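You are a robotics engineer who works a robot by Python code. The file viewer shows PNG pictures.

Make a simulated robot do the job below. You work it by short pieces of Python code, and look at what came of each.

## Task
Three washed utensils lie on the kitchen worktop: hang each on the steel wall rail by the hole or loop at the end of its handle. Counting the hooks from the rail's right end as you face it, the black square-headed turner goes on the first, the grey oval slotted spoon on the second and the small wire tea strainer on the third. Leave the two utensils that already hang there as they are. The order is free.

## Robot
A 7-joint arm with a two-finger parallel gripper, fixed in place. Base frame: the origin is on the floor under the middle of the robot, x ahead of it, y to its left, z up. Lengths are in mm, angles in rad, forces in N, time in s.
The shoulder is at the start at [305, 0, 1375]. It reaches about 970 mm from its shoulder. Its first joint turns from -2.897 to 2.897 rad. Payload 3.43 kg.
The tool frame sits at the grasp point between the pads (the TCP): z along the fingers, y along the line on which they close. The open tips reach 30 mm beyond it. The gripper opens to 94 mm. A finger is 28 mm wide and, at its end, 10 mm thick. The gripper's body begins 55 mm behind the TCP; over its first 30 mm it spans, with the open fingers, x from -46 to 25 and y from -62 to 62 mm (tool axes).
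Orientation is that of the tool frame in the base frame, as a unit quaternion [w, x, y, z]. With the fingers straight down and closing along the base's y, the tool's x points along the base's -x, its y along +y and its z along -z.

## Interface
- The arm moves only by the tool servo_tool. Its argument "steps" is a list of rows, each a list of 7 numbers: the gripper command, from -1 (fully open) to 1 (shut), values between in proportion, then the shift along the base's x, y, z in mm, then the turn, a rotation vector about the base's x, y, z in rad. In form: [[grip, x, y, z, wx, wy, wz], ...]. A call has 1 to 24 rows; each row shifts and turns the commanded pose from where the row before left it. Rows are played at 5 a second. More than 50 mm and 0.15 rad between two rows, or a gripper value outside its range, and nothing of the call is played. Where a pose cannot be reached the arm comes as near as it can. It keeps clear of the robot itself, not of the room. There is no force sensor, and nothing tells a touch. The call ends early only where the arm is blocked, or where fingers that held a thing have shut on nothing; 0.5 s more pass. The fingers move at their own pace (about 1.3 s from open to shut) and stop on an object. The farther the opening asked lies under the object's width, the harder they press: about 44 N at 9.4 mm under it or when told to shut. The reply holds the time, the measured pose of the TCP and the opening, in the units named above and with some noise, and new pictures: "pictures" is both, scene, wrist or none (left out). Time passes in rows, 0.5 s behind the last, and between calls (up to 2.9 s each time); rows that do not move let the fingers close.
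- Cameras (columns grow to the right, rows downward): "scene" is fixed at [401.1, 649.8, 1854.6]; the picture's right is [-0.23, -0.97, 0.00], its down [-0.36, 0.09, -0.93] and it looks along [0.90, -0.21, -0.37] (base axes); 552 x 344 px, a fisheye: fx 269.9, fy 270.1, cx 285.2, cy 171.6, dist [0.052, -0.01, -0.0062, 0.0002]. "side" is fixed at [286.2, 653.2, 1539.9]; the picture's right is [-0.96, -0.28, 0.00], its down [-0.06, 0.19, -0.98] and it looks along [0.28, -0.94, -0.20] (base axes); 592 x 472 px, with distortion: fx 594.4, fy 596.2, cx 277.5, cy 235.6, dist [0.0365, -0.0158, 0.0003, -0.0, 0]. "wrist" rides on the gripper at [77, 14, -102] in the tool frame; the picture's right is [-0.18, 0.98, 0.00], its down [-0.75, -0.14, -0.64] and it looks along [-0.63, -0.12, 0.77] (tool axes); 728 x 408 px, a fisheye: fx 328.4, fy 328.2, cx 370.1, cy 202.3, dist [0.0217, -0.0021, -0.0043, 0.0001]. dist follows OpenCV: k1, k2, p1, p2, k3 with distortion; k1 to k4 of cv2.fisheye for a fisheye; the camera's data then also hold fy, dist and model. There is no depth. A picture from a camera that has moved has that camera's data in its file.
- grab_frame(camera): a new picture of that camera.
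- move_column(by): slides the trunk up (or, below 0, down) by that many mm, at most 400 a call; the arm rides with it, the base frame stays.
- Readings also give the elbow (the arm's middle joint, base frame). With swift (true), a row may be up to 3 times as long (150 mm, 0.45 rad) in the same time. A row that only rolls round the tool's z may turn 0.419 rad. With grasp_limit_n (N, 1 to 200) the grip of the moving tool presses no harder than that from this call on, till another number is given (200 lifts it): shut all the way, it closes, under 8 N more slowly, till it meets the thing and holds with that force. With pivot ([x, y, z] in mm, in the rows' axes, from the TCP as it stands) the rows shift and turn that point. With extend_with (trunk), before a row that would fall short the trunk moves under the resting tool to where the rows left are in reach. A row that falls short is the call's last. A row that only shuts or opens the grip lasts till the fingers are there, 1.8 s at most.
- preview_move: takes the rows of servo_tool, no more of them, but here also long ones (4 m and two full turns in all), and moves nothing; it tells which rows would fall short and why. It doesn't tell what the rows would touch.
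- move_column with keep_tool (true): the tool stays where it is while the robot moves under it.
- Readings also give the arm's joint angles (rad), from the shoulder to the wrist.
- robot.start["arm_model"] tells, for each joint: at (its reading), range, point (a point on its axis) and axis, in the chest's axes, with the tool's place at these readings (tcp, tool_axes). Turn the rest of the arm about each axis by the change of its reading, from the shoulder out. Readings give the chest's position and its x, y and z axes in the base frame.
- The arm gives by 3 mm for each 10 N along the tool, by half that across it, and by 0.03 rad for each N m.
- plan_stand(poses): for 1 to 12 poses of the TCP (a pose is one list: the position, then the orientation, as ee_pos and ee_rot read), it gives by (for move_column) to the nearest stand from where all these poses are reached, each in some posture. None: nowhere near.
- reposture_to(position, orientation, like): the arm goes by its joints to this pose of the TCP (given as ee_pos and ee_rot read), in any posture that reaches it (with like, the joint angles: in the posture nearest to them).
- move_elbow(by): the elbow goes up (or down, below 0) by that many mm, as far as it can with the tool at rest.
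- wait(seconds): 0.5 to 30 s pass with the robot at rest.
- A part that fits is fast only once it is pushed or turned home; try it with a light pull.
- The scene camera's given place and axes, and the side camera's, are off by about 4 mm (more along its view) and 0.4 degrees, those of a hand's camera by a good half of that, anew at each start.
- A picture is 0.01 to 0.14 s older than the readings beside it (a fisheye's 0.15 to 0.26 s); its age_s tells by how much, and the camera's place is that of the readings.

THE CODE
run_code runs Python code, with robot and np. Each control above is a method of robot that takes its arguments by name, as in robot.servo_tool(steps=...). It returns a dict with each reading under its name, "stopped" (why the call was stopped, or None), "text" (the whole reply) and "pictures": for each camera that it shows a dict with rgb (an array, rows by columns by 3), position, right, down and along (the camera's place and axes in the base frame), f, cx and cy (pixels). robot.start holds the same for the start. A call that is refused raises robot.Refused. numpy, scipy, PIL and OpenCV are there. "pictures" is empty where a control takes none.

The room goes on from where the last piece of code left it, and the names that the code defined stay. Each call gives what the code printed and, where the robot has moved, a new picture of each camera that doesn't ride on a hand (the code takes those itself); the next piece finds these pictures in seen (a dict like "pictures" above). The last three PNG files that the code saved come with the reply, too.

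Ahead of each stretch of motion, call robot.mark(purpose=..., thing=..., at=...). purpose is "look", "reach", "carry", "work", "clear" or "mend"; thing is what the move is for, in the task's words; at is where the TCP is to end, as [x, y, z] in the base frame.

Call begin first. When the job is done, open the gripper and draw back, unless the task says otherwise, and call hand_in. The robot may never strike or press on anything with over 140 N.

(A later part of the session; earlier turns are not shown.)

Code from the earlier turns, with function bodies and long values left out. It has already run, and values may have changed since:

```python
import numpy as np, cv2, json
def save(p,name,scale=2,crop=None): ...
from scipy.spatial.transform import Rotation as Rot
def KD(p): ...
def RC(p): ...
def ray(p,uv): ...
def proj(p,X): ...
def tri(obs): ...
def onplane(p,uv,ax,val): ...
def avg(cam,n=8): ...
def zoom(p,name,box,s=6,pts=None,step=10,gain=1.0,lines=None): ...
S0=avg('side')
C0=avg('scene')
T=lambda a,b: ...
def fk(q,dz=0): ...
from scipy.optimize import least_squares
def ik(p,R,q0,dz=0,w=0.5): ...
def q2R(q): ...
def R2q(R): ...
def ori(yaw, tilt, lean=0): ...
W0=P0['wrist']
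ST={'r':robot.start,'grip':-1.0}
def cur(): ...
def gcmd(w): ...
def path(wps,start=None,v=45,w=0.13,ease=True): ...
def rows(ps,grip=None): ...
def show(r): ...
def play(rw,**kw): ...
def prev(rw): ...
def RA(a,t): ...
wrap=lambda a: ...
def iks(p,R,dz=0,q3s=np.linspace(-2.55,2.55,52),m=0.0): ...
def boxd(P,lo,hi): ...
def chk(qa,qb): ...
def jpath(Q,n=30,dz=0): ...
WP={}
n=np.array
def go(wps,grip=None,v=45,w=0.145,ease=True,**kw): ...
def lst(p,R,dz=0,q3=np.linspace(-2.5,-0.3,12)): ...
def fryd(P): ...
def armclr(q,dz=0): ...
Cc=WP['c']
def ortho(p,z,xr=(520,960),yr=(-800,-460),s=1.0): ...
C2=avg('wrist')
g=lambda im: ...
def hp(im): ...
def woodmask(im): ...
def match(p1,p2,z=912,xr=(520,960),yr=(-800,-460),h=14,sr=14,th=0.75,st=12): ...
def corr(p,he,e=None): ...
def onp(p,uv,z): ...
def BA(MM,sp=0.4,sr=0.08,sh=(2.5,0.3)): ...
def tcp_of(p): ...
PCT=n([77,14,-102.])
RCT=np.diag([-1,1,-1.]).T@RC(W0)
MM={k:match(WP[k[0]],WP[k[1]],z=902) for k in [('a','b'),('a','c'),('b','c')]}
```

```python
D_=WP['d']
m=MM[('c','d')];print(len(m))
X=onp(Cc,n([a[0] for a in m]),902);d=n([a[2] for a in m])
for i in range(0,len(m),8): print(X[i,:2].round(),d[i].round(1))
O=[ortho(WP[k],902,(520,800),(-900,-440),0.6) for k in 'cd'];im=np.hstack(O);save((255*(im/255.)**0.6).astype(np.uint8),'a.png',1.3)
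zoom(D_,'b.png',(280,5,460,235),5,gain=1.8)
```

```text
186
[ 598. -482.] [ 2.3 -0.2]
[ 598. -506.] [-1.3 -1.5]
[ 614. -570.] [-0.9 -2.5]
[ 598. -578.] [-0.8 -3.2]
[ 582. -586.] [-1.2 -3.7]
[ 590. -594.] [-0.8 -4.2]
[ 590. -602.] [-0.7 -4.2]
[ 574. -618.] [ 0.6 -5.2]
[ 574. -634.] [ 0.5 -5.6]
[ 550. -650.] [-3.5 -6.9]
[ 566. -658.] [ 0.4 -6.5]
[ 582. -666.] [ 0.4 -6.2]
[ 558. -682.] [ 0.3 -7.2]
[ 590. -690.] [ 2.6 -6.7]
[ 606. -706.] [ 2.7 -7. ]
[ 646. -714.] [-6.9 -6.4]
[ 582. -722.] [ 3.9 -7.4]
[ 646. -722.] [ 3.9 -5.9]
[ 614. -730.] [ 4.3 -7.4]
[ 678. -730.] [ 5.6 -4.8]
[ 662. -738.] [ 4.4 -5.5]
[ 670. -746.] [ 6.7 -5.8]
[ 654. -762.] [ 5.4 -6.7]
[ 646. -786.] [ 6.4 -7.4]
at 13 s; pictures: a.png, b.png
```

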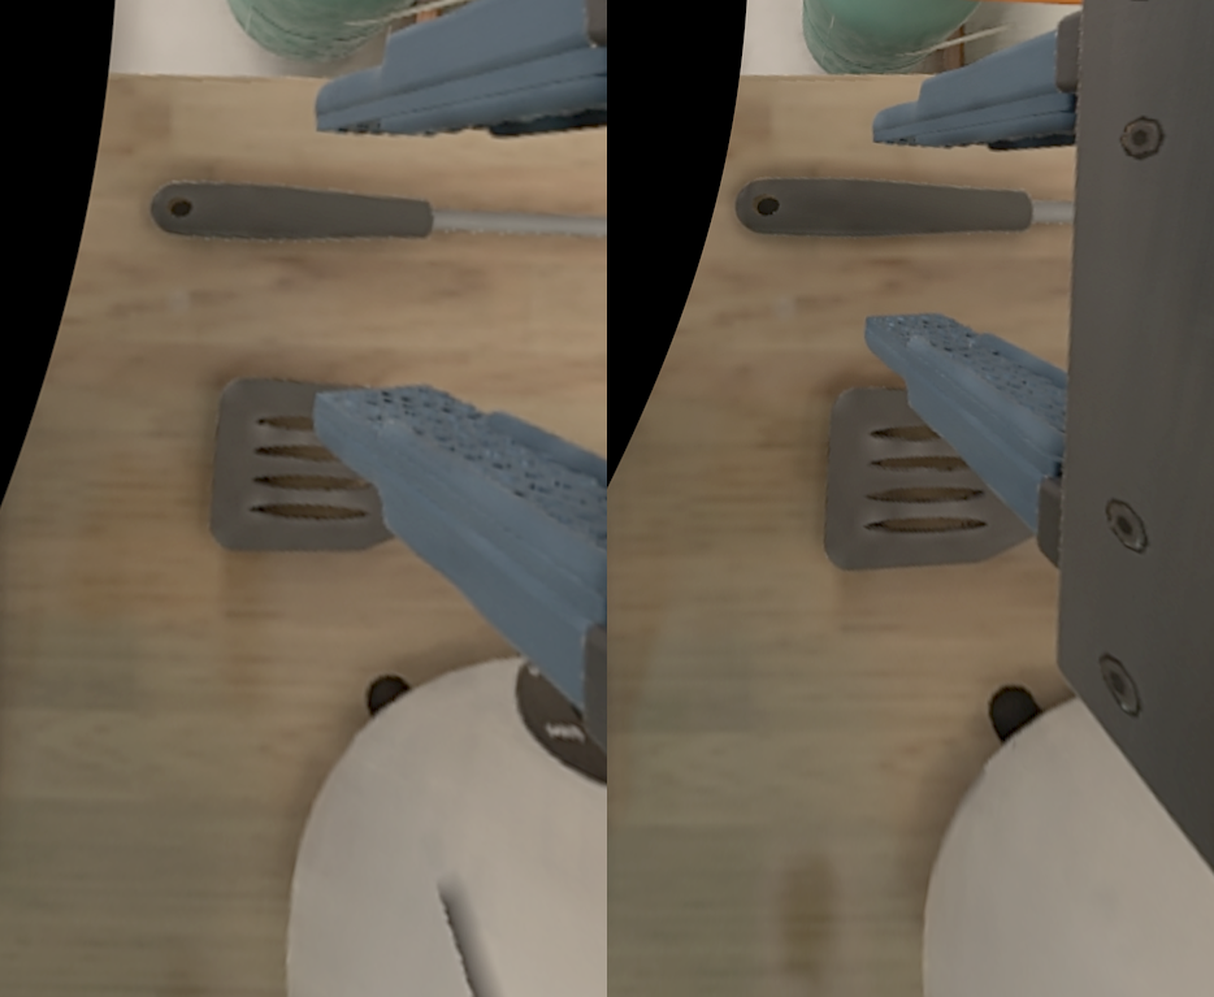

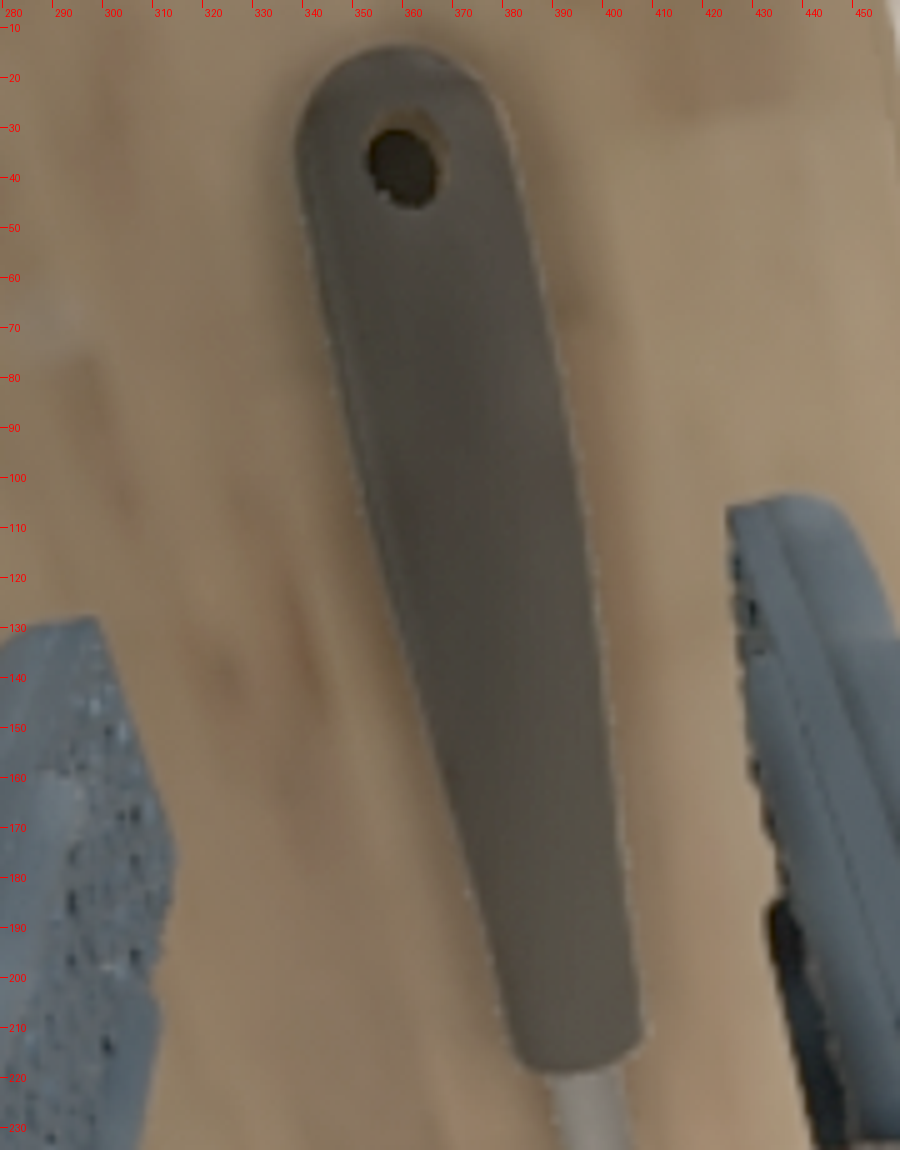

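```python
def shift(a,b,bx): return np.round(cv2.phaseCorrelate(g(a['rgb'])[bx[1]:bx[3],bx[0]:bx[2]].copy(),g(b['rgb'])[bx[1]:bx[3],bx[0]:bx[2]].copy(),cv2.createHanningWindow((bx[2]-bx[0],bx[3]-bx[1]),cv2.CV_32F))[0],2)
r=robot.wait(seconds=0.5);ST['r']=r;show(r)
D2=avg('wrist');print(tcp_of(D2)[0].round(1),np.round(R2q(tcp_of(D2)[1]),4))
for bx in [(320,5,420,100),(480,30,620,170),(150,110,250,230)]: print(shift(D_,D2,bx))
for k,uv in [('a',[(408,3),(465,230)]),('b',[(290,182),(460,144)]),('c',[(438.5,2),(450.5,105)]),('d',[(458,2),(478.5,135)])]:
    X=onp(WP[k],n(uv),908);d=X[1]-X[0];print(k,X.round(1),np.degrees(np.arctan(d[1]/d[0])).round(2))
```

```text
t 13.4 pos [657.0, -539.1, 986.1] rot [-0.128, 0.02, 0.992, 0.002] w 55.2 q [1.426, 1.37, -1.768, 1.037, -1.728, 1.543, 2.834] elb [399.3, -383.4, 1287.8] chest [307.3, -1.4, 1372.0] stopped None
[ 656.3 -538.4  986.5] [-0.128   0.0194  0.9916  0.0025]
[ 5.11 -1.48]
[ 0.09 -0.23]
[-0.01 -0.71]
a [[ 896.6 -474.7  908. ]
 [ 532.6 -473.4  908. ]] -0.21
b [[ 831.  -483.9  908. ]
 [ 574.6 -479.4  908. ]] -0.99
c [[ 573.2 -473.9  908. ]
 [ 667.5 -477.1  908. ]] -1.91
d [[ 583.5 -474.9  908. ]
 [ 665.2 -475.5  908. ]] -0.38
at 13 s; pictures: scene, side
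```

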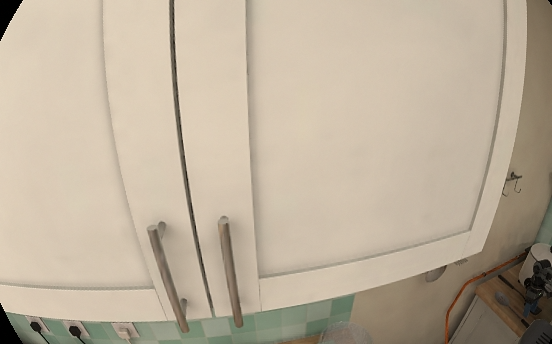

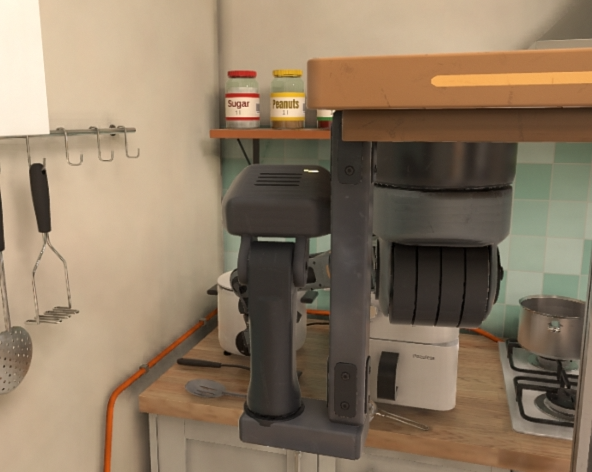

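```python
m=match(D_,D2,z=908,xr=(500,800),yr=(-900,-440),h=10,sr=5,st=12);X=onp(D_,n([a[0] for a in m]),908);d=n([a[2] for a in m])
Aa=np.zeros((2*len(m),4));c0=X[:,:2]-D2['position'][:2];Aa[0::2]=np.c_[np.ones(len(m)),0*c0[:,0],c0[:,0],-c0[:,1]];Aa[1::2]=np.c_[0*c0[:,0],np.ones(len(m)),c0[:,1],c0[:,0]]
print(np.linalg.lstsq(Aa,d.ravel(),rcond=None)[0]*[1,1,200,57.3])
WP['d']=D2
def twist(a,b): return np.r_[n(a[0],float)-n(b[0],float),np.degrees(Rot.from_matrix(a[1]@b[1].T).as_rotvec())]
TW={'a':twist(((565,-180,1410),ori(90,15)),((660,-390,1270),ori(-5,32)))/95,'b':twist(((660,-390,1270),ori(-5,32)),((675,-470,1250),ori(-95,33)))/90,'c':twist(((668,-525,1160),ori(205,18)),((666,-542,1090),ori(180,15)))/25*n([1.3,1.3,1.3,1,1,1]),'d':np.zeros(6)}
MM={k:match(WP[k[0]],WP[k[1]],z=908) for k in [('a','b'),('a','c'),('b','c'),('a','d'),('b','d')]}
MM[('c','d')]=match(WP['c'],WP['d'],z=912,xr=(500,800),yr=(-950,-440),h=12,sr=12,st=10)
def BA2(MM,sp=0.4,sr=0.05,sh=(2.5,0.3)):
    keys=sorted({k for kk in MM for k in kk});U={k:(n([x[0] for x in m]),n([x[1] for x in m])) for k,m in MM.items() if len(m)};N=len(keys)
    def cams(x): return {k:corr(WP[k],x[:6],x[7+6*i:13+6*i]+x[7+6*N+i]*TW.get(k,np.zeros(6))) for i,k in enumerate(keys)}
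    def f(x):
        P=cams(x)
        r=np.concatenate([(proj(P[k[1]],onp(P[k[0]],u[0],x[6]))-u[1]).ravel()/0.5 for k,u in U.items()]);r=np.sign(r)*np.sqrt(2*np.log1p(r*r/2))
        return np.r_[r,x[:3]/sh[0],x[3:6]/sh[1],x[7:7+6*N]/np.tile([sp]*3+[sr]*3,N),x[7+6*N:]/2]
    x=np.zeros(7+7*N);x[6]=908;s=least_squares(f,x);sd=np.sqrt(np.diag(np.linalg.inv(s.jac.T@s.jac)))
    print('he',s.x[:7].round(2),'sd',sd[:7].round(2),'cost',round(s.cost,1),len(s.fun));print(s.x[7:7+6*N].reshape(-1,6).round(2),s.x[7+6*N:].round(2));return s.x,cams(s.x)
x,CP=BA2(MM)
# fingertips in the tool frame
def toolcam(he):
    p=dict(W0);p['position']=PCT.copy();p['right'],p['down'],p['along']=RCT.T;return corr(p,he)
for he in (np.zeros(6),x[:6]):
    tc=toolcam(he);print([onplane(tc,uv,2,30) for uv in [(425,106),(299,128),(469,101),(261,137),(314.5,174)]])
```

```text
[-0.10659373 -0.0804638  -0.09306636 -0.09333694]
he [  1.88   3.92   1.38  -0.14   0.01  -0.36 909.84] sd [0.47 0.81 1.97 0.07 0.08 0.22 2.18] cost 401.5 954
[[ 0.32  0.01 -0.35  0.01 -0.01  0.02]
 [-0.43  0.42  0.47  0.02  0.04 -0.01]
 [-0.54 -1.1  -0.41 -0.05  0.05  0.03]
 [ 0.65  0.68  0.29  0.02 -0.05 -0.04]] [0.06 1.31 1.47 0.  ]
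[array([17.7, 27. , 30. ]), array([ 17.6, -29.9,  30. ]), array([17.4, 46.7, 30. ]), array([ 17.2, -49.2,  30. ]), array([ -8.4, -30. ,  30. ])]
[array([12.7, 28. , 30. ]), array([ 12.2, -29.6,  30. ]), array([12.6, 47.9, 30. ]), array([ 11.7, -49.3,  30. ]), array([-14.2, -29.6,  30. ])]
at 13 s; pictures: none, as the robot has not moved
```

```python
HE=x[:6].copy();ZT=x[6]
print('hole',tri([(CP['b'],n((429.3,105.3))),(CP['c'],n((375,44.5))),(CP['d'],n((360.5,36.5)))]))
print('end',tri([(CP['b'],n((438.5,104.7))),(CP['c'],n((374,30.2))),(CP['d'],n((358.5,13.7)))]))
print('hs',tri([(CP['b'],n((351.3,120.5))),(CP['c'],n((390,166))),(CP['d'],n((396,218.5)))]))
print('neck',tri([(CP['b'],n((281,137.5))),(CP['a'],n((462.5,29))),(S0,n((204,386)))]))
for z in (918,922):
  print([onplane(CP['d'],uv,2,z) for uv in [(339,36),(382,32),(349,90),(394.5,85),(360.5,130),(399,125),(382,212),(408.5,208)]])
print('hole',[onplane(CP['d'],uv,2,922) for uv in [(352,37),(369,35),(360,26.5),(361.5,46.5)]])
print('turner hole',tri([(CP['b'],n((200.3,83.2))),(S0,n((181,359)))]),onplane(CP['b'],(200.3,83.2),2,922))
print('turner hs',tri([(CP['b'],n((261.5,64.5))),(CP['a'],n((532,15))),(S0,n((220,364.7)))]),onplane(CP['b'],(261.5,64.5),2,926))
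```

```text
hole (array([ 604.9, -534.5,  924.1]), [[1.7, 0.4], [0.8, -2.9], [-2.0, 8.9]])
end (array([ 594.8, -531.7,  943.1]), [[1.6, -0.6], [2.5, -2.7], [-2.1, 9.2]])
hs (array([ 719.8, -537.7,  909.8]), [[-0.3, 1.3], [0.3, -2.4], [-2.9, 2.8]])
neck (array([ 822. , -538.5,  925. ]), [[0.4, -0.3], [0.8, 1.5], [-1.4, -0.3]])
[array([ 596.9, -544.3,  918. ]), array([ 599.9, -520.8,  918. ]), array([ 628.2, -545.7,  918. ]), array([ 630.6, -520.1,  918. ]), array([ 652.5, -544.5,  918. ]), array([ 653.9, -522. ,  918. ]), array([ 707.3, -542.8,  918. ]), array([ 707.7, -525.7,  918. ])]
[array([ 597.2, -543.8,  922. ]), array([ 600.2, -520.8,  922. ]), array([ 627.9, -545.2,  922. ]), array([ 630.3, -520.1,  922. ]), array([ 651.6, -544. ,  922. ]), array([ 653.1, -522. ,  922. ]), array([ 705.3, -542.3,  922. ]), array([ 705.6, -525.6,  922. ])]
hole [array([ 599.5, -537.1,  922. ]), array([ 600.4, -527.9,  922. ]), array([ 594.7, -531.6,  922. ]), array([ 605.7, -533.2,  922. ])]
turner hole (array([ 938.7, -661.4,  928.1]), [[1.6, -0.7], [-1.0, -0.5]]) [ 945.7 -663.9  922. ]
turner hs (array([ 829.2, -655.2,  927.9]), [[1.0, -0.6], [0.4, 1.0], [-1.3, -0.3]]) [ 831.6 -655.4  926. ]
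at 13 s; pictures: none, as the robot has not moved
```

```python
S1=avg('side');C1=avg('scene');D3=avg('wrist')
save(np.vstack([S0['rgb'][340:420,130:300],S1['rgb'][340:420,130:300]]),'a.png',6)
save(np.hstack([C0['rgb'][250:344,460:552],C1['rgb'][250:344,460:552]]),'b.png',6)
im=np.hstack([p['rgb'][0:240,290:470] for p in (Cc,D_,D2,D3)]);save((255*(im/255.)**0.6).astype(np.uint8),'c.png',2.2)
```

```text
at 13 s; pictures: a.png, b.png, c.png
```

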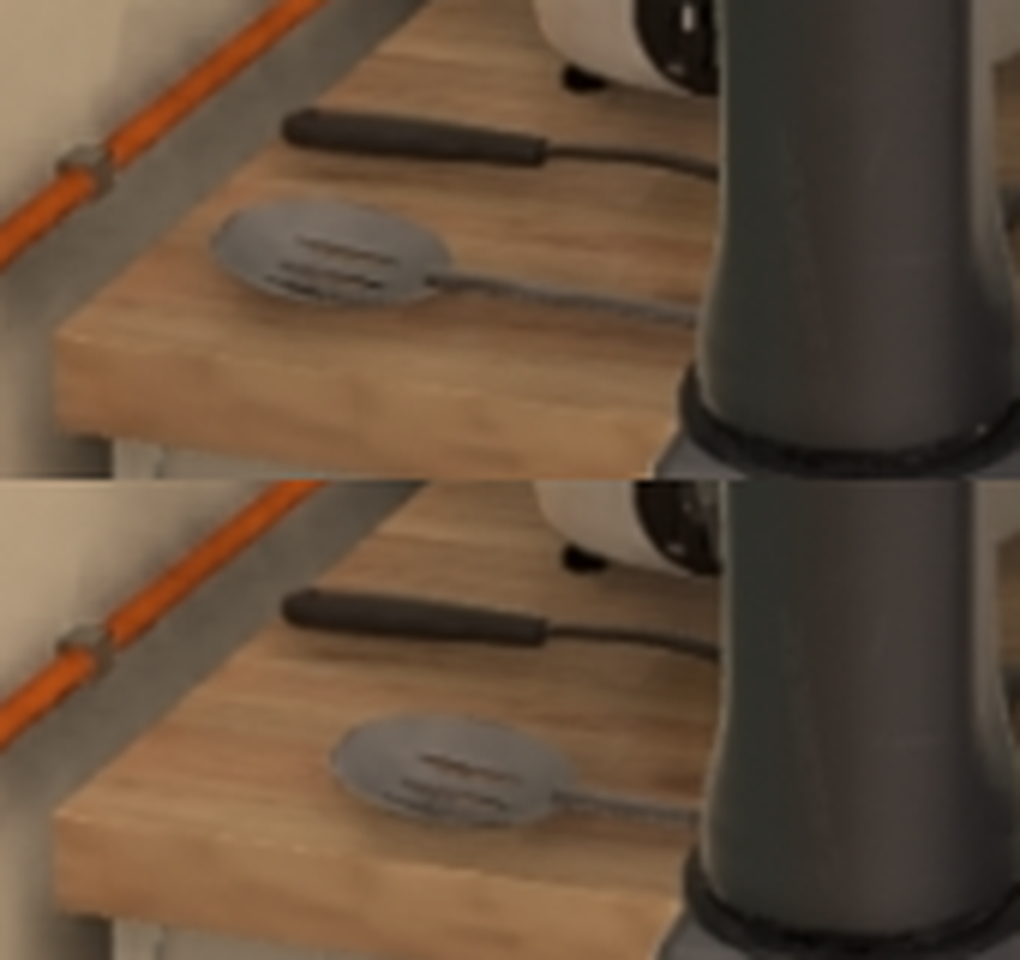

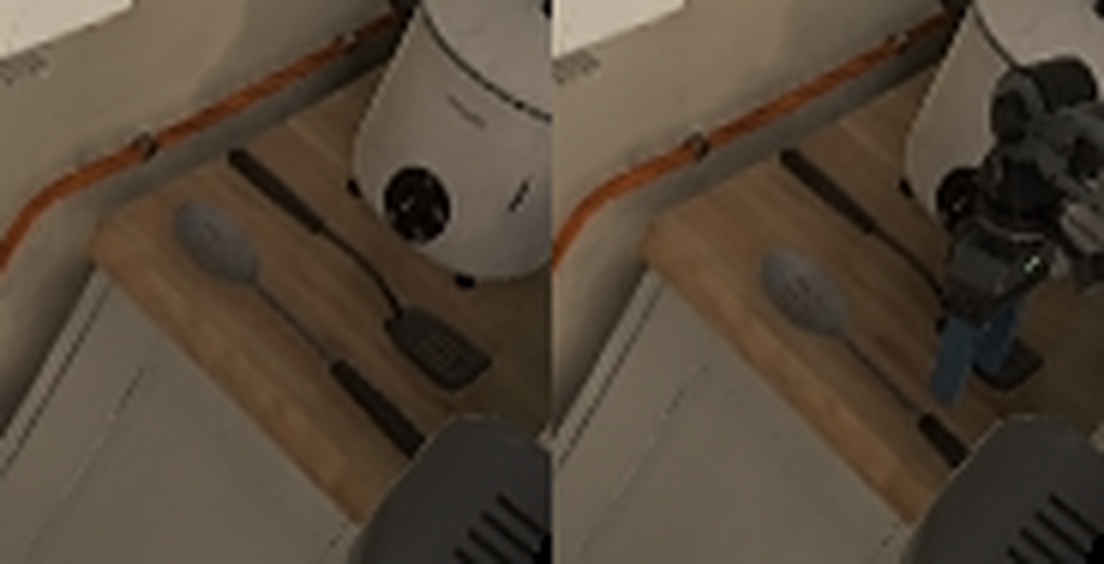

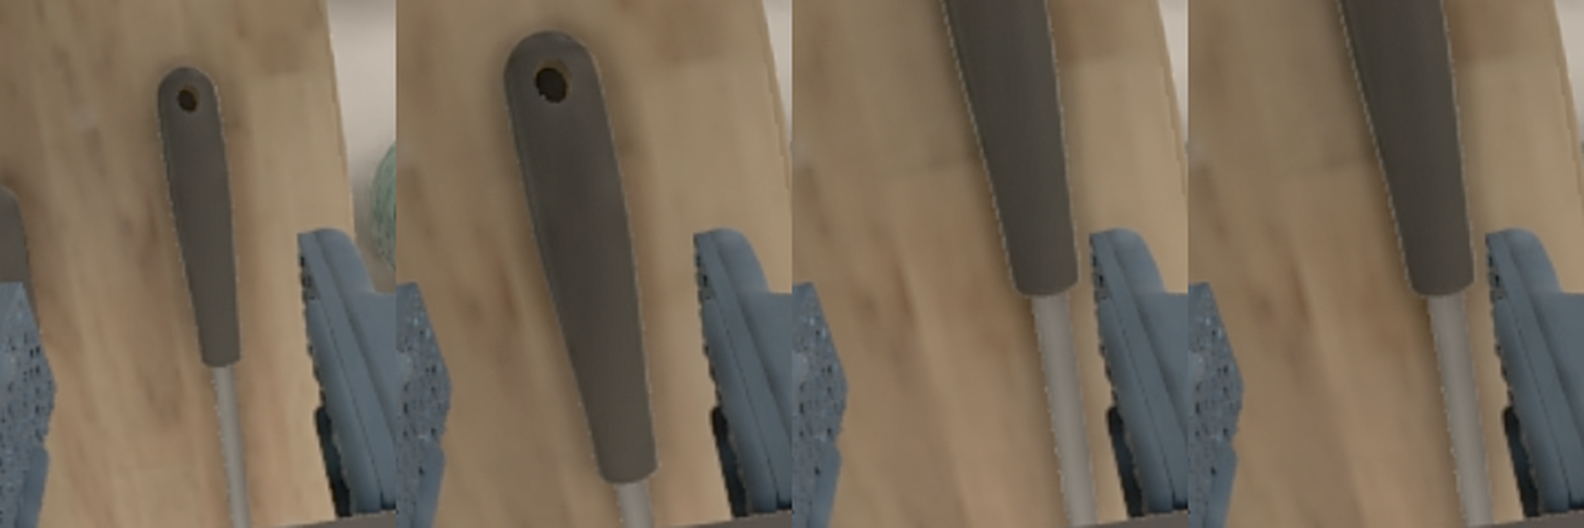

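```python
Dd=corr(D3,HE);zoom(D3,'a.png',(330,0,470,240),5,gain=1.7)
Do=corr(D_,HE)
pts=[(360,2),(407.5,2),(373,60),(414.5,56),(391,128),(420,125),(406.5,134),(425,232)]
X=n([onplane(Dd,uv,2,919) for uv in pts]);print(X)
print('old',[onplane(Do,uv,2,919) for uv in [(360.5,36.5),(396,218.5)]])
for dz in (0,):
  for q,e in iks((603,-519,945),ori(179,15),dz,np.linspace(-2.5,-1.3,7)):
    if q[1]>0 and q[4]<0: print(q.round(2),e.round(),armclr(q,dz))
```

```text
[[ 580.1 -529.6  919. ]
 [ 585.3 -504.6  919. ]
 [ 613.6 -529.6  919. ]
 [ 615.7 -506.9  919. ]
 [ 653.7 -527.6  919. ]
 [ 655.  -510.9  919. ]
 [ 658.9 -519.5  919. ]
 [ 725.7 -518.4  919. ]]
old [array([ 599.2, -533.3,  919. ]), array([ 711.9, -535.2,  919. ])]
[ 1.33  1.67 -2.5   1.22 -1.13  1.02  2.83] [ 425. -387. 1384.] {'fryer': 54, 'wrist': array([ 656., -520., 1143.])}
[ 1.42  1.59 -2.3   1.22 -1.34  1.15  2.89] [ 394. -395. 1355.] {'fryer': 40, 'wrist': array([ 656., -520., 1143.])}
[ 1.5   1.48 -2.1   1.22 -1.54  1.3   2.91] [ 368. -397. 1319.] {'fryer': 29, 'wrist': array([ 656., -520., 1143.])}
[ 1.56  1.36 -1.9   1.22 -1.73  1.45  2.9 ] [ 349. -391. 1278.] {'fryer': 25, 'wrist': array([ 656., -520., 1143.])}
[ 1.59  1.23 -1.7   1.22 -1.93  1.59  2.86] [ 339. -379. 1235.] {'fryer': 29, 'wrist': array([ 656., -520., 1143.])}
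[ 1.59  1.1  -1.5   1.22 -2.13  1.72  2.79] [ 338. -361. 1195.] {'fryer': 36, 'wrist': array([ 656., -520., 1143.])}
[ 1.57  0.98 -1.3   1.22 -2.32  1.83  2.71] [ 345. -341. 1160.] {'fryer': 45, 'wrist': array([ 656., -520., 1143.])}
at 13 s; pictures: a.png
```

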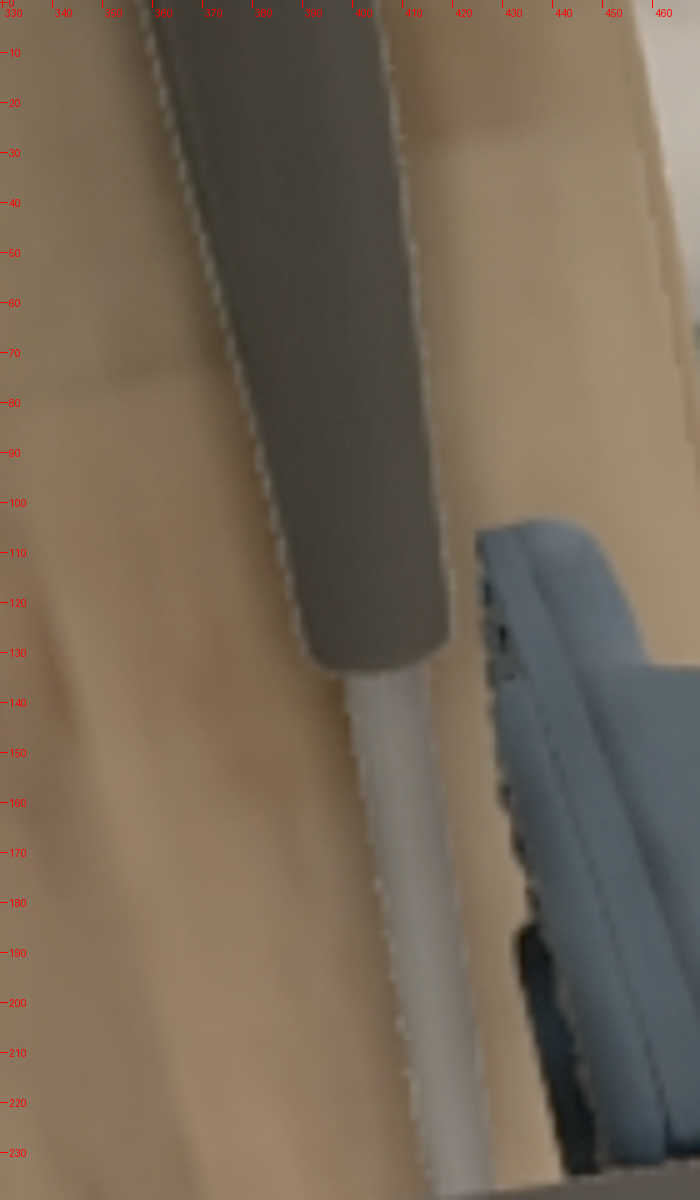

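```python
def settle():
    r=robot.wait(seconds=0.5);ST['r']=r;return r
def snap(k,sv=True):
    settle();WP[k]=avg('wrist');CP[k]=corr(WP[k],HE)
    if sv: save(WP[k],'w.png',2)
    return CP[k]
robot.mark(purpose='reach',thing='grey oval slotted spoon',at=[588,-517,943])
r=robot.move_elbow(by=80);ST['r']=r;show(r)
r=go([((594,-517,966),ori(178.5,12))],v=30)
print(armclr(ST['r']['joint angles']))
E=snap('e');zoom(E,'a.png',(270,0,460,240),5,gain=1.7)
```

```text
t 14.8 pos [657.0, -539.0, 986.2] rot [-0.129, 0.02, 0.991, 0.002] w 55.2 q [1.314, 1.599, -2.251, 1.031, -1.25, 1.26, 2.81] elb [438.7, -383.2, 1363.9] chest [307.2, -1.8, 1373.8] stopped None
t 16.0 pos [593.4, -517.5, 967.1] rot [-0.105, 0.014, 0.994, 0.0] w 55.2 q [1.48, 1.653, -2.295, 1.33, -1.328, 1.1, 2.916] elb [370.5, -402.2, 1381.4] chest [307.1, -1.7, 1373.8] stopped None
{'fryer': 38, 'wrist': array([ 636., -517., 1169.])}
at 16 s; pictures: scene, side, w.png, a.png
```

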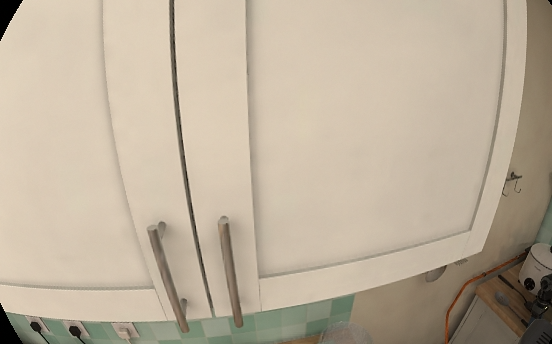

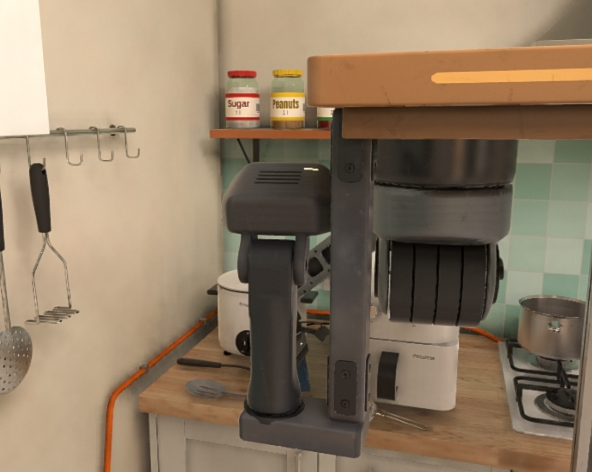

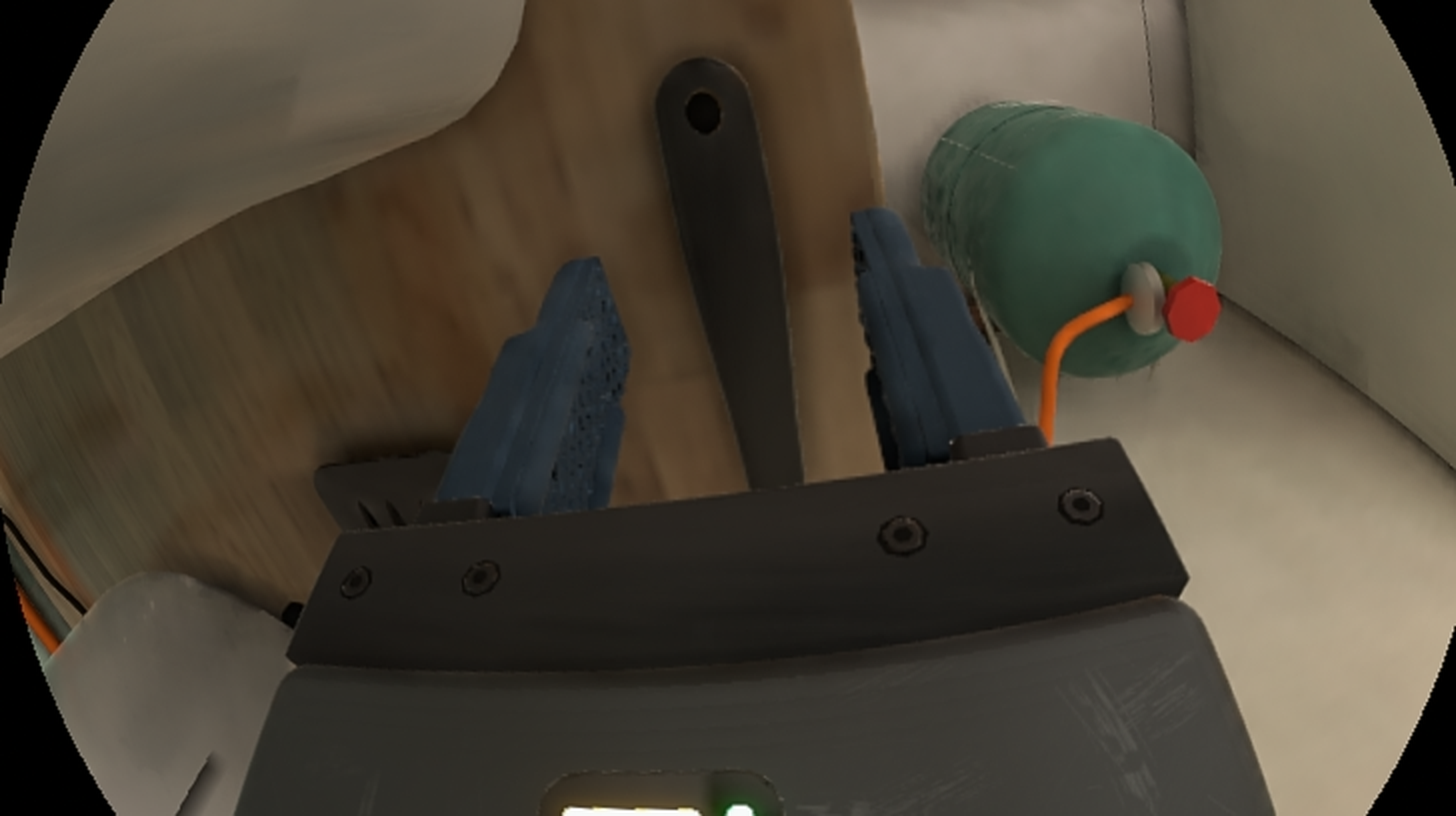

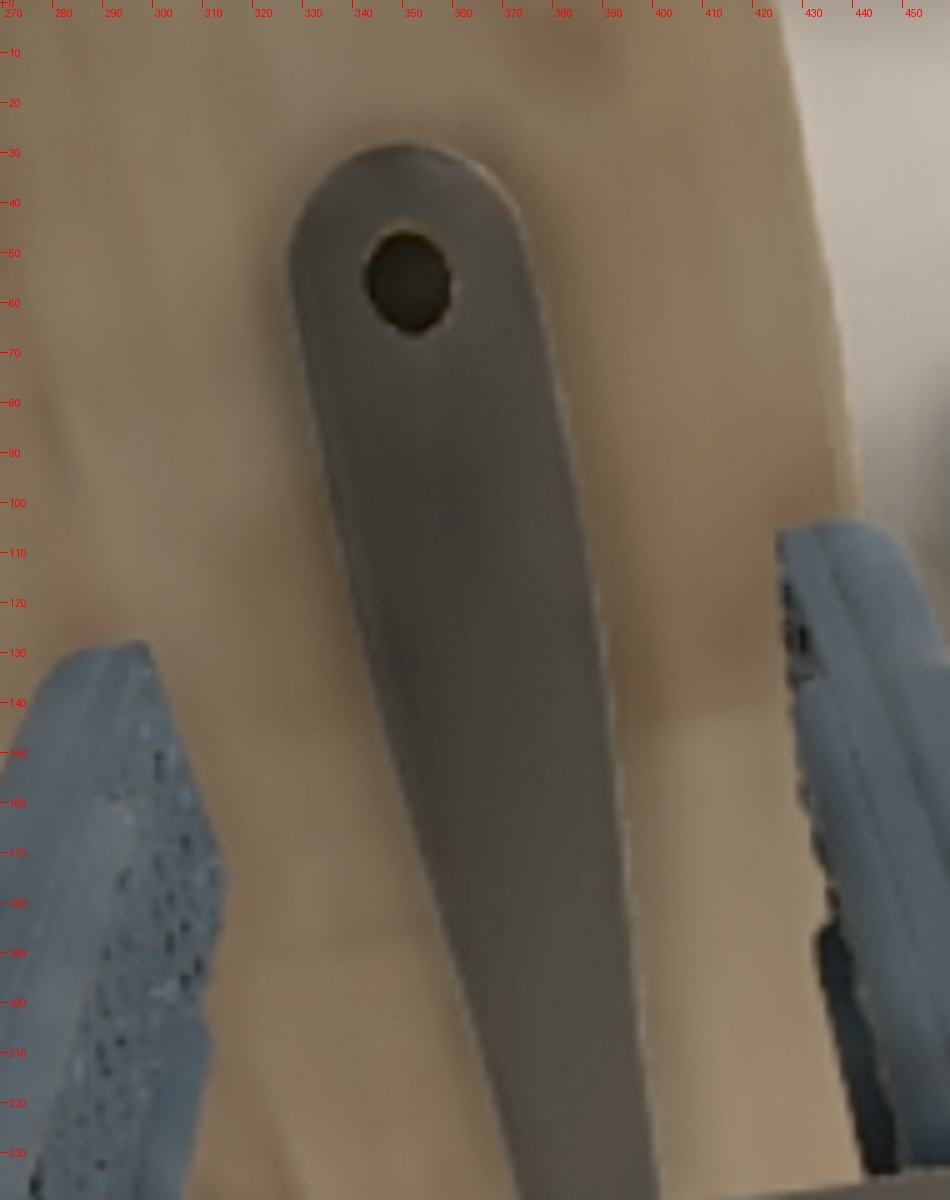

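```python
MM[('d','e')]=match(WP['d'],WP['e'],z=910,xr=(500,760),yr=(-900,-440),h=10,sr=6,st=8)
MM[('c','e')]=match(WP['c'],WP['e'],z=912,xr=(500,760),yr=(-900,-440),h=12,sr=12,st=10)
MM[('a','e')]=match(WP['a'],WP['e'],z=910,xr=(490,760),yr=(-900,-440))
x,cp=BA2(MM,0.3,0.04);CP.update(cp);HE=x[:6].copy();E=CP['e']
tc=toolcam(HE);print([onplane(tc,uv,2,28) for uv in [(425,106),(299,128),(469,101),(261,137),(314.5,174)]])
X=n([onplane(E,uv,2,919) for uv in [(351.3,55.5),(327.5,55),(376,51),(336,105),(386.5,101),(345,145),(391.5,140),(372,230),(401,226),(350,44.5),(352.5,67),(341.8,56.5),(361,54.5),(349,28)]]);print(X)
print(tcp_of(WP['e'])[0],ST['r']['ee_pos'])
```

```text
he [  2.     3.5    0.93  -0.28   0.11  -0.82 910.56] sd [0.36 0.7  1.72 0.06 0.06 0.15 1.78] cost 902.8 1683
[[ 0.12  0.06 -0.39  0.02 -0.01  0.01]
 [-0.23  0.1   0.41 -0.01  0.02 -0.  ]
 [-0.32 -1.18 -0.49 -0.06  0.03  0.05]
 [ 0.94  0.16 -0.02  0.01 -0.08  0.  ]
 [-0.52  0.86  0.49  0.04  0.03 -0.04]] [0.   1.26 1.45 0.   0.  ]
[array([14.1, 27.9, 28. ]), array([ 13., -29.,  28.]), array([14.1, 47.5, 28. ]), array([ 12.3, -48.4,  28. ]), array([-13.1, -28.8,  28. ])]
[[ 548.4 -517.7  919. ]
 [ 545.6 -529.   919. ]
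 [ 548.6 -505.5  919. ]
 [ 571.4 -530.6  919. ]
 [ 574.2 -505.2  919. ]
 [ 593.3 -530.8  919. ]
 [ 595.  -506.3  919. ]
 [ 647.9 -527.   919. ]
 [ 648.  -509.6  919. ]
 [ 542.9 -517.2  919. ]
 [ 554.1 -518.3  919. ]
 [ 547.9 -522.3  919. ]
 [ 548.9 -513.   919. ]
 [ 534.8 -515.9  919. ]]
[ 594.19049712 -517.79405658  966.34151389] [593.4, -517.7, 967.2]
at 16 s; pictures: none, as the robot has not moved
```

```python
G=ST['grip']
play([[G,-2.8,-.5,-14,0,0,0.012],[G,-1,0,-8.5,0,0,0],[G,0,0,0,0,0,0],[1,0,0,0,0,0,0]])
F=snap('f');zoom(F,'a.png',(270,0,460,240),5,gain=1.7)
```

```text
t 18.1 pos [590.4, -518.3, 943.5] rot [-0.107, 0.008, 0.994, 0.001] w 24.4 q [1.471, 1.613, -2.313, 1.293, -1.342, 1.086, 2.894] elb [375.3, -398.3, 1366.8] chest [307.1, -1.8, 1373.8] stopped None
at 19 s; pictures: scene, side, w.png, a.png
```

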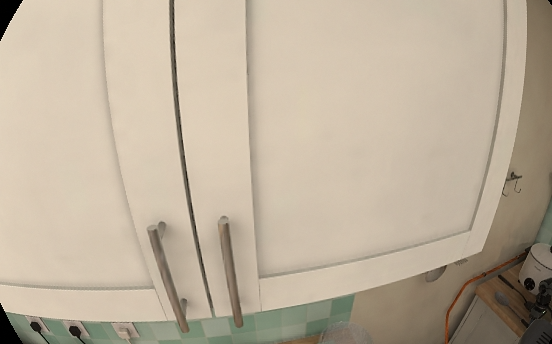

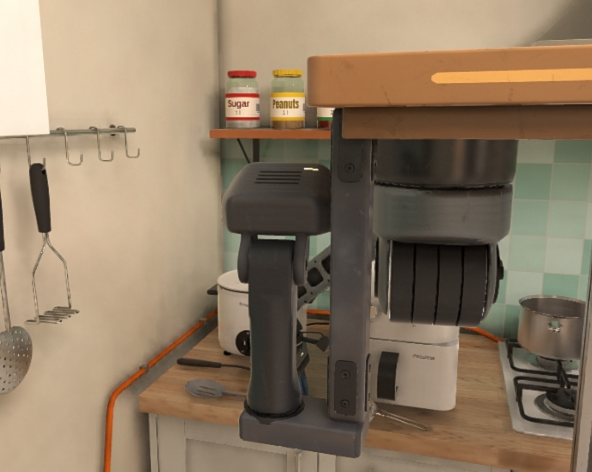

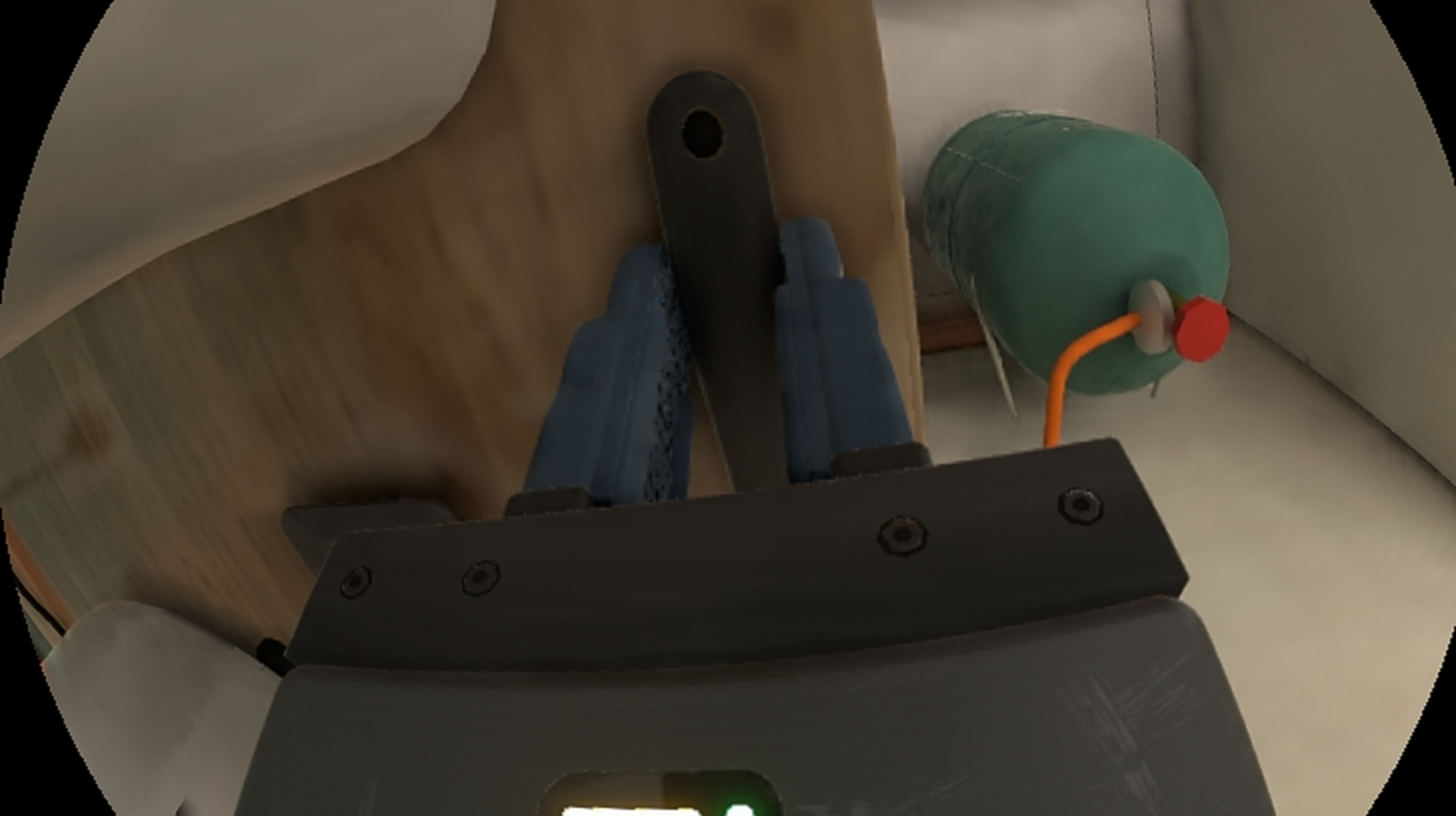

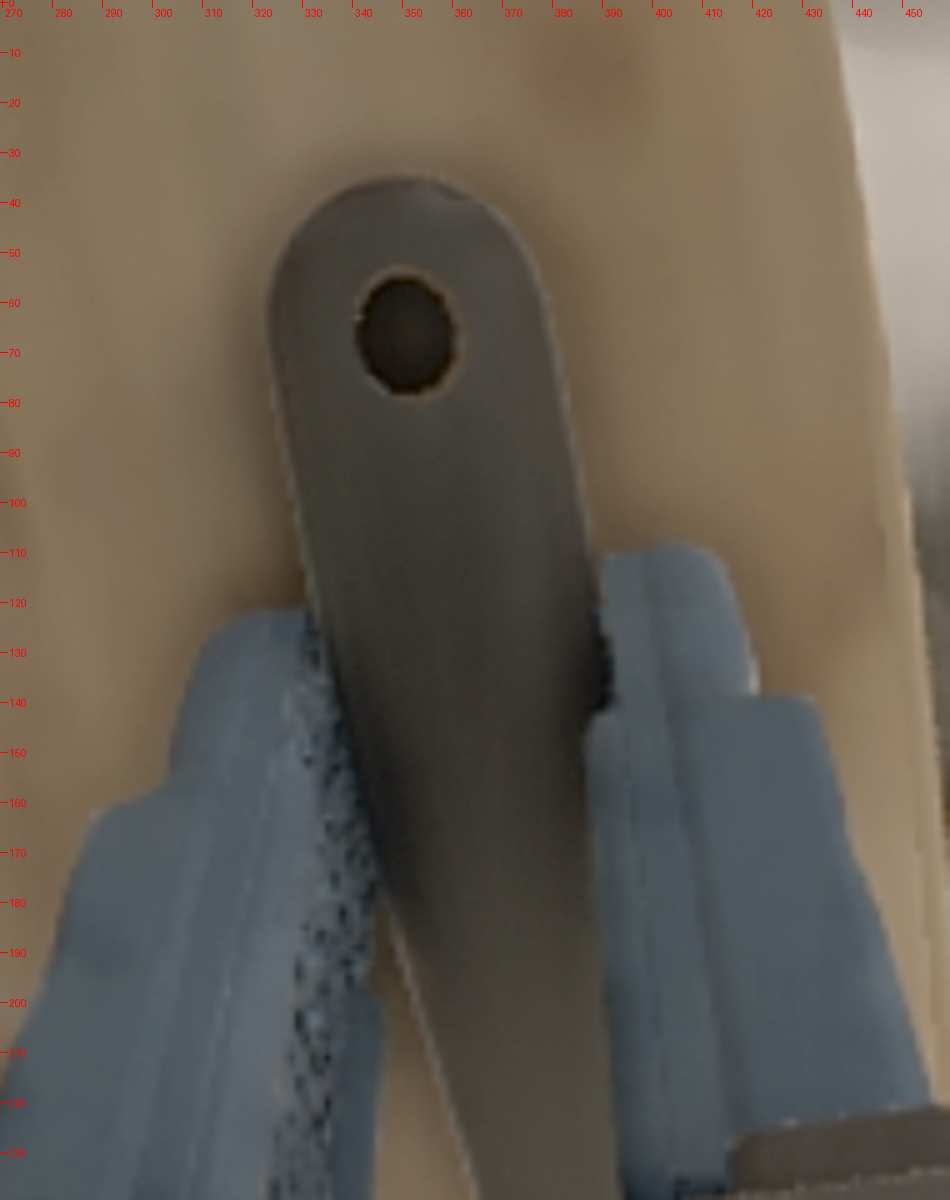

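```python
F=CP['f'];pF,RF=tcp_of(WP['f'])
print(tri([(E,n((351.3,55.5))),(F,n((351.3,66)))]),tri([(E,n((349,28))),(F,n((349,34.5)))]))
for z in (915,919,923): print(z,np.linalg.norm(onplane(F,(323.3,66),2,z)-onplane(F,(380.3,61),2,z)),np.linalg.norm(onplane(E,(327.5,55),2,z)-onplane(E,(376,51),2,z)))
HT=RF.T@(onplane(F,(351.3,66),2,918)-pF);print('hole in tool',HT)
SP=(n([[860,-518,935],[815,-518,925],[770,-518,925],[660,-518,922]])-pF)@RF
def segd(P,a,b):
    d=b-a;t=np.clip((P-a)@d/(d@d),0,1);return np.linalg.norm(P-a-t[:,None]*d,axis=1)
def selfclr(q,U,dz=0):
    p,R,J=fk(n(q),dz);P=p+U@R.T;return round(min(segd(P,J[3],J[5]).min()-46,segd(P,J[4]+(J[4]-J[5])*.4,J[5]).min()-46,segd(P,J[1],J[3]).min()-65))
for p,R in [((850,-440,1530),ori(0,38)),((872,-355,1505),ori(0,32)),((872,-355,1480),ori(0,32)),((872,-355,1480),ori(-20,32)),((872,-355,1480),ori(-35,32)),((885,-355,1445),ori(0,60)),((915,-355,1420),ori(0,95))]:
    print(p)
    for q,e in iks(p,R,0,np.linspace(-2,0,11)):
        if q[1]>0 and q[4]<0: print('  ',q.round(2),e.round(),selfclr(q,SP))
```

```text
(array([ 548.9, -519. ,  902.9]), [[0.8, -0.1], [-0.9, 0.1]]) (array([ 533.7, -517.5,  899.2]), [[0.7, -0.1], [-0.8, 0.1]])
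915 24.93591786961124 24.29855962809321
919 24.239843233816533 23.69071548096427
923 23.5331680825171 23.08289409931083
hole in tool [35.04286963 -0.61651837 34.27261868]
(850, -440, 1530)
   [ 1.42  2.15 -1.6   1.13 -0.86  1.14 -0.25] [ 396. -327. 1596.] 178
   [ 1.41  2.03 -1.4   1.13 -1.09  1.25 -0.17] [ 402. -347. 1561.] 178
   [ 1.37  1.91 -1.2   1.13 -1.31  1.38 -0.12] [ 416. -360. 1524.] 160
   [ 1.31  1.8  -1.    1.13 -1.52  1.52 -0.1 ] [ 437. -366. 1487.] 126
   [ 1.23  1.7  -0.8   1.13 -1.72  1.66 -0.1 ] [ 464. -364. 1455.] 90
   [ 1.14  1.62 -0.6   1.13 -1.93  1.79 -0.14] [ 494. -355. 1429.] 57
   [ 1.03  1.57 -0.4   1.13 -2.14  1.91 -0.2 ] [ 525. -339. 1410.] 37
(872, -355, 1505)
   [ 1.35  2.05 -1.4   1.3  -1.17  1.29  0.05] [ 422. -337. 1567.] 170
   [ 1.3   1.91 -1.2   1.3  -1.38  1.45  0.1 ] [ 441. -353. 1521.] 137
   [ 1.23  1.77 -1.    1.3  -1.59  1.62  0.12] [ 467. -358. 1476.] 99
   [ 1.14  1.65 -0.8   1.3  -1.79  1.78  0.1 ] [ 498. -351. 1436.] 55
   [ 1.03  1.56 -0.6   1.3  -2.    1.93  0.05] [ 532. -335. 1405.] 8
(872, -355, 1480)
   [ 1.37  2.16 -1.6   1.35 -0.99  1.11 -0.  ] [ 410. -322. 1598.] 178
   [ 1.36  2.01 -1.4   1.35 -1.21  1.26  0.08] [ 419. -346. 1552.] 177
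   [ 1.32  1.86 -1.2   1.35 -1.42  1.43  0.13] [ 437. -361. 1503.] 142
   [ 1.24  1.72 -1.    1.35 -1.62  1.6   0.13] [ 464. -364. 1455.] 103
   [ 1.15  1.6  -0.8   1.35 -1.82  1.77  0.11] [ 496. -356. 1414.] 57
   [ 1.04  1.51 -0.6   1.35 -2.02  1.92  0.05] [ 530. -337. 1381.] 10
(872, -355, 1480)
   [ 1.35  2.03 -1.4   1.42 -1.4   1.3   0.52] [ 424. -341. 1560.] 178
   [ 1.3   1.87 -1.2   1.42 -1.61  1.49  0.54] [ 444. -357. 1507.] 160
   [ 1.22  1.72 -1.    1.42 -1.81  1.68  0.51] [ 474. -360. 1455.] 124
   [ 1.12  1.59 -0.8   1.42 -2.01  1.85  0.45] [ 508. -350. 1410.] 83
   [ 1.    1.49 -0.6   1.42 -2.23  2.    0.35] [ 543. -328. 1375.] 41
(872, -355, 1480)
   [ 1.3   2.04 -1.4   1.43 -1.53  1.4   0.82] [ 438. -334. 1562.] 177
   [ 1.25  1.87 -1.2   1.43 -1.73  1.59  0.81] [ 460. -351. 1507.] 171
   [ 1.17  1.72 -1.    1.43 -1.94  1.78  0.76] [ 490. -352. 1455.] 147
   [ 1.07  1.59 -0.8   1.43 -2.15  1.94  0.67] [ 524. -340. 1409.] 117
(885, -355, 1445)
   [ 1.56  2.05 -1.6   1.7  -1.31  0.45  0.24] [ 348. -358. 1559.] 178
   [ 1.55  1.84 -1.4   1.7  -1.54  0.68  0.31] [ 354. -385. 1490.] 178
   [ 1.49  1.64 -1.2   1.7  -1.71  0.91  0.29] [ 375. -397. 1418.] 178
   [ 1.4   1.47 -1.    1.7  -1.86  1.13  0.23] [ 407. -392. 1354.] 178
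   [ 1.29  1.32 -0.8   1.7  -1.99  1.31  0.16] [ 444. -374. 1303.] 176
   [ 1.16  1.22 -0.6   1.7  -2.11  1.47  0.07] [ 483. -348. 1267.] 136
   [ 1.02  1.15 -0.4   1.7  -2.24  1.61 -0.02] [ 520. -318. 1243.] 100
   [ 0.87  1.11 -0.2   1.7  -2.37  1.72 -0.12] [ 555. -285. 1230.] 74
   [ 0.72  1.1   0.    1.7  -2.51  1.82 -0.24] [ 588. -249. 1225.] 64
(915, -355, 1420)
   [ 1.45  2.06 -2.    1.79 -0.92 -0.57 -0.18] [ 384. -356. 1551.] 178
   [ 1.52  1.89 -1.8   1.79 -0.81 -0.41 -0.47] [ 364. -384. 1491.] 178
   [ 1.55  1.68 -1.6   1.79 -0.44 -0.27 -1.04] [ 354. -400. 1417.] 178
   [ 1.53  1.46 -1.4   1.79 -2.82  0.26  1.15] [ 360. -400. 1338.] 178
   [ 1.48  1.26 -1.2   1.79 -2.38  0.38  0.51] [ 379. -384. 1267.] 178
   [ 1.39  1.1  -1.    1.79 -2.24  0.53  0.21] [ 405. -358. 1213.] 178
   [ 1.28  0.98 -0.8   1.79 -2.21  0.67  0.02] [ 434. -327. 1174.] 178
   [ 1.15  0.89 -0.6   1.79 -2.21  0.79 -0.12] [ 463. -296. 1148.] 178
   [ 1.01  0.84 -0.4   1.79 -2.23  0.89 -0.23] [ 491. -266. 1132.] 178
   [ 0.87  0.8  -0.2   1.79 -2.26  0.99 -0.32] [ 517. -237. 1123.] 178
   [ 0.72  0.79  0.    1.79 -2.3   1.08 -0.41] [ 543. -208. 1121.] 178
at 19 s; pictures: none, as the robot has not moved
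```

```python
robot.mark(purpose='carry',thing='grey oval slotted spoon',at=[872,-355,1500])
r=go([((598,-510,1000),ori(181,12)),((650,-460,1140),ori(225,15)),((700,-430,1290),ori(290,22))],v=40)
Gp=snap('g');zoom(Gp,'a.png',(270,0,460,240),5,gain=1.7)
```

```text
t 22.2 pos [700.1, -430.1, 1290.4] rot [0.111, 0.803, -0.565, 0.153] w 24.3 q [1.646, 1.885, -1.569, 1.84, -1.648, 1.438, 1.449] elb [317.3, -387.0, 1501.9] chest [307.1, -1.5, 1374.1] stopped None
at 23 s; pictures: scene, side, w.png, a.png
```

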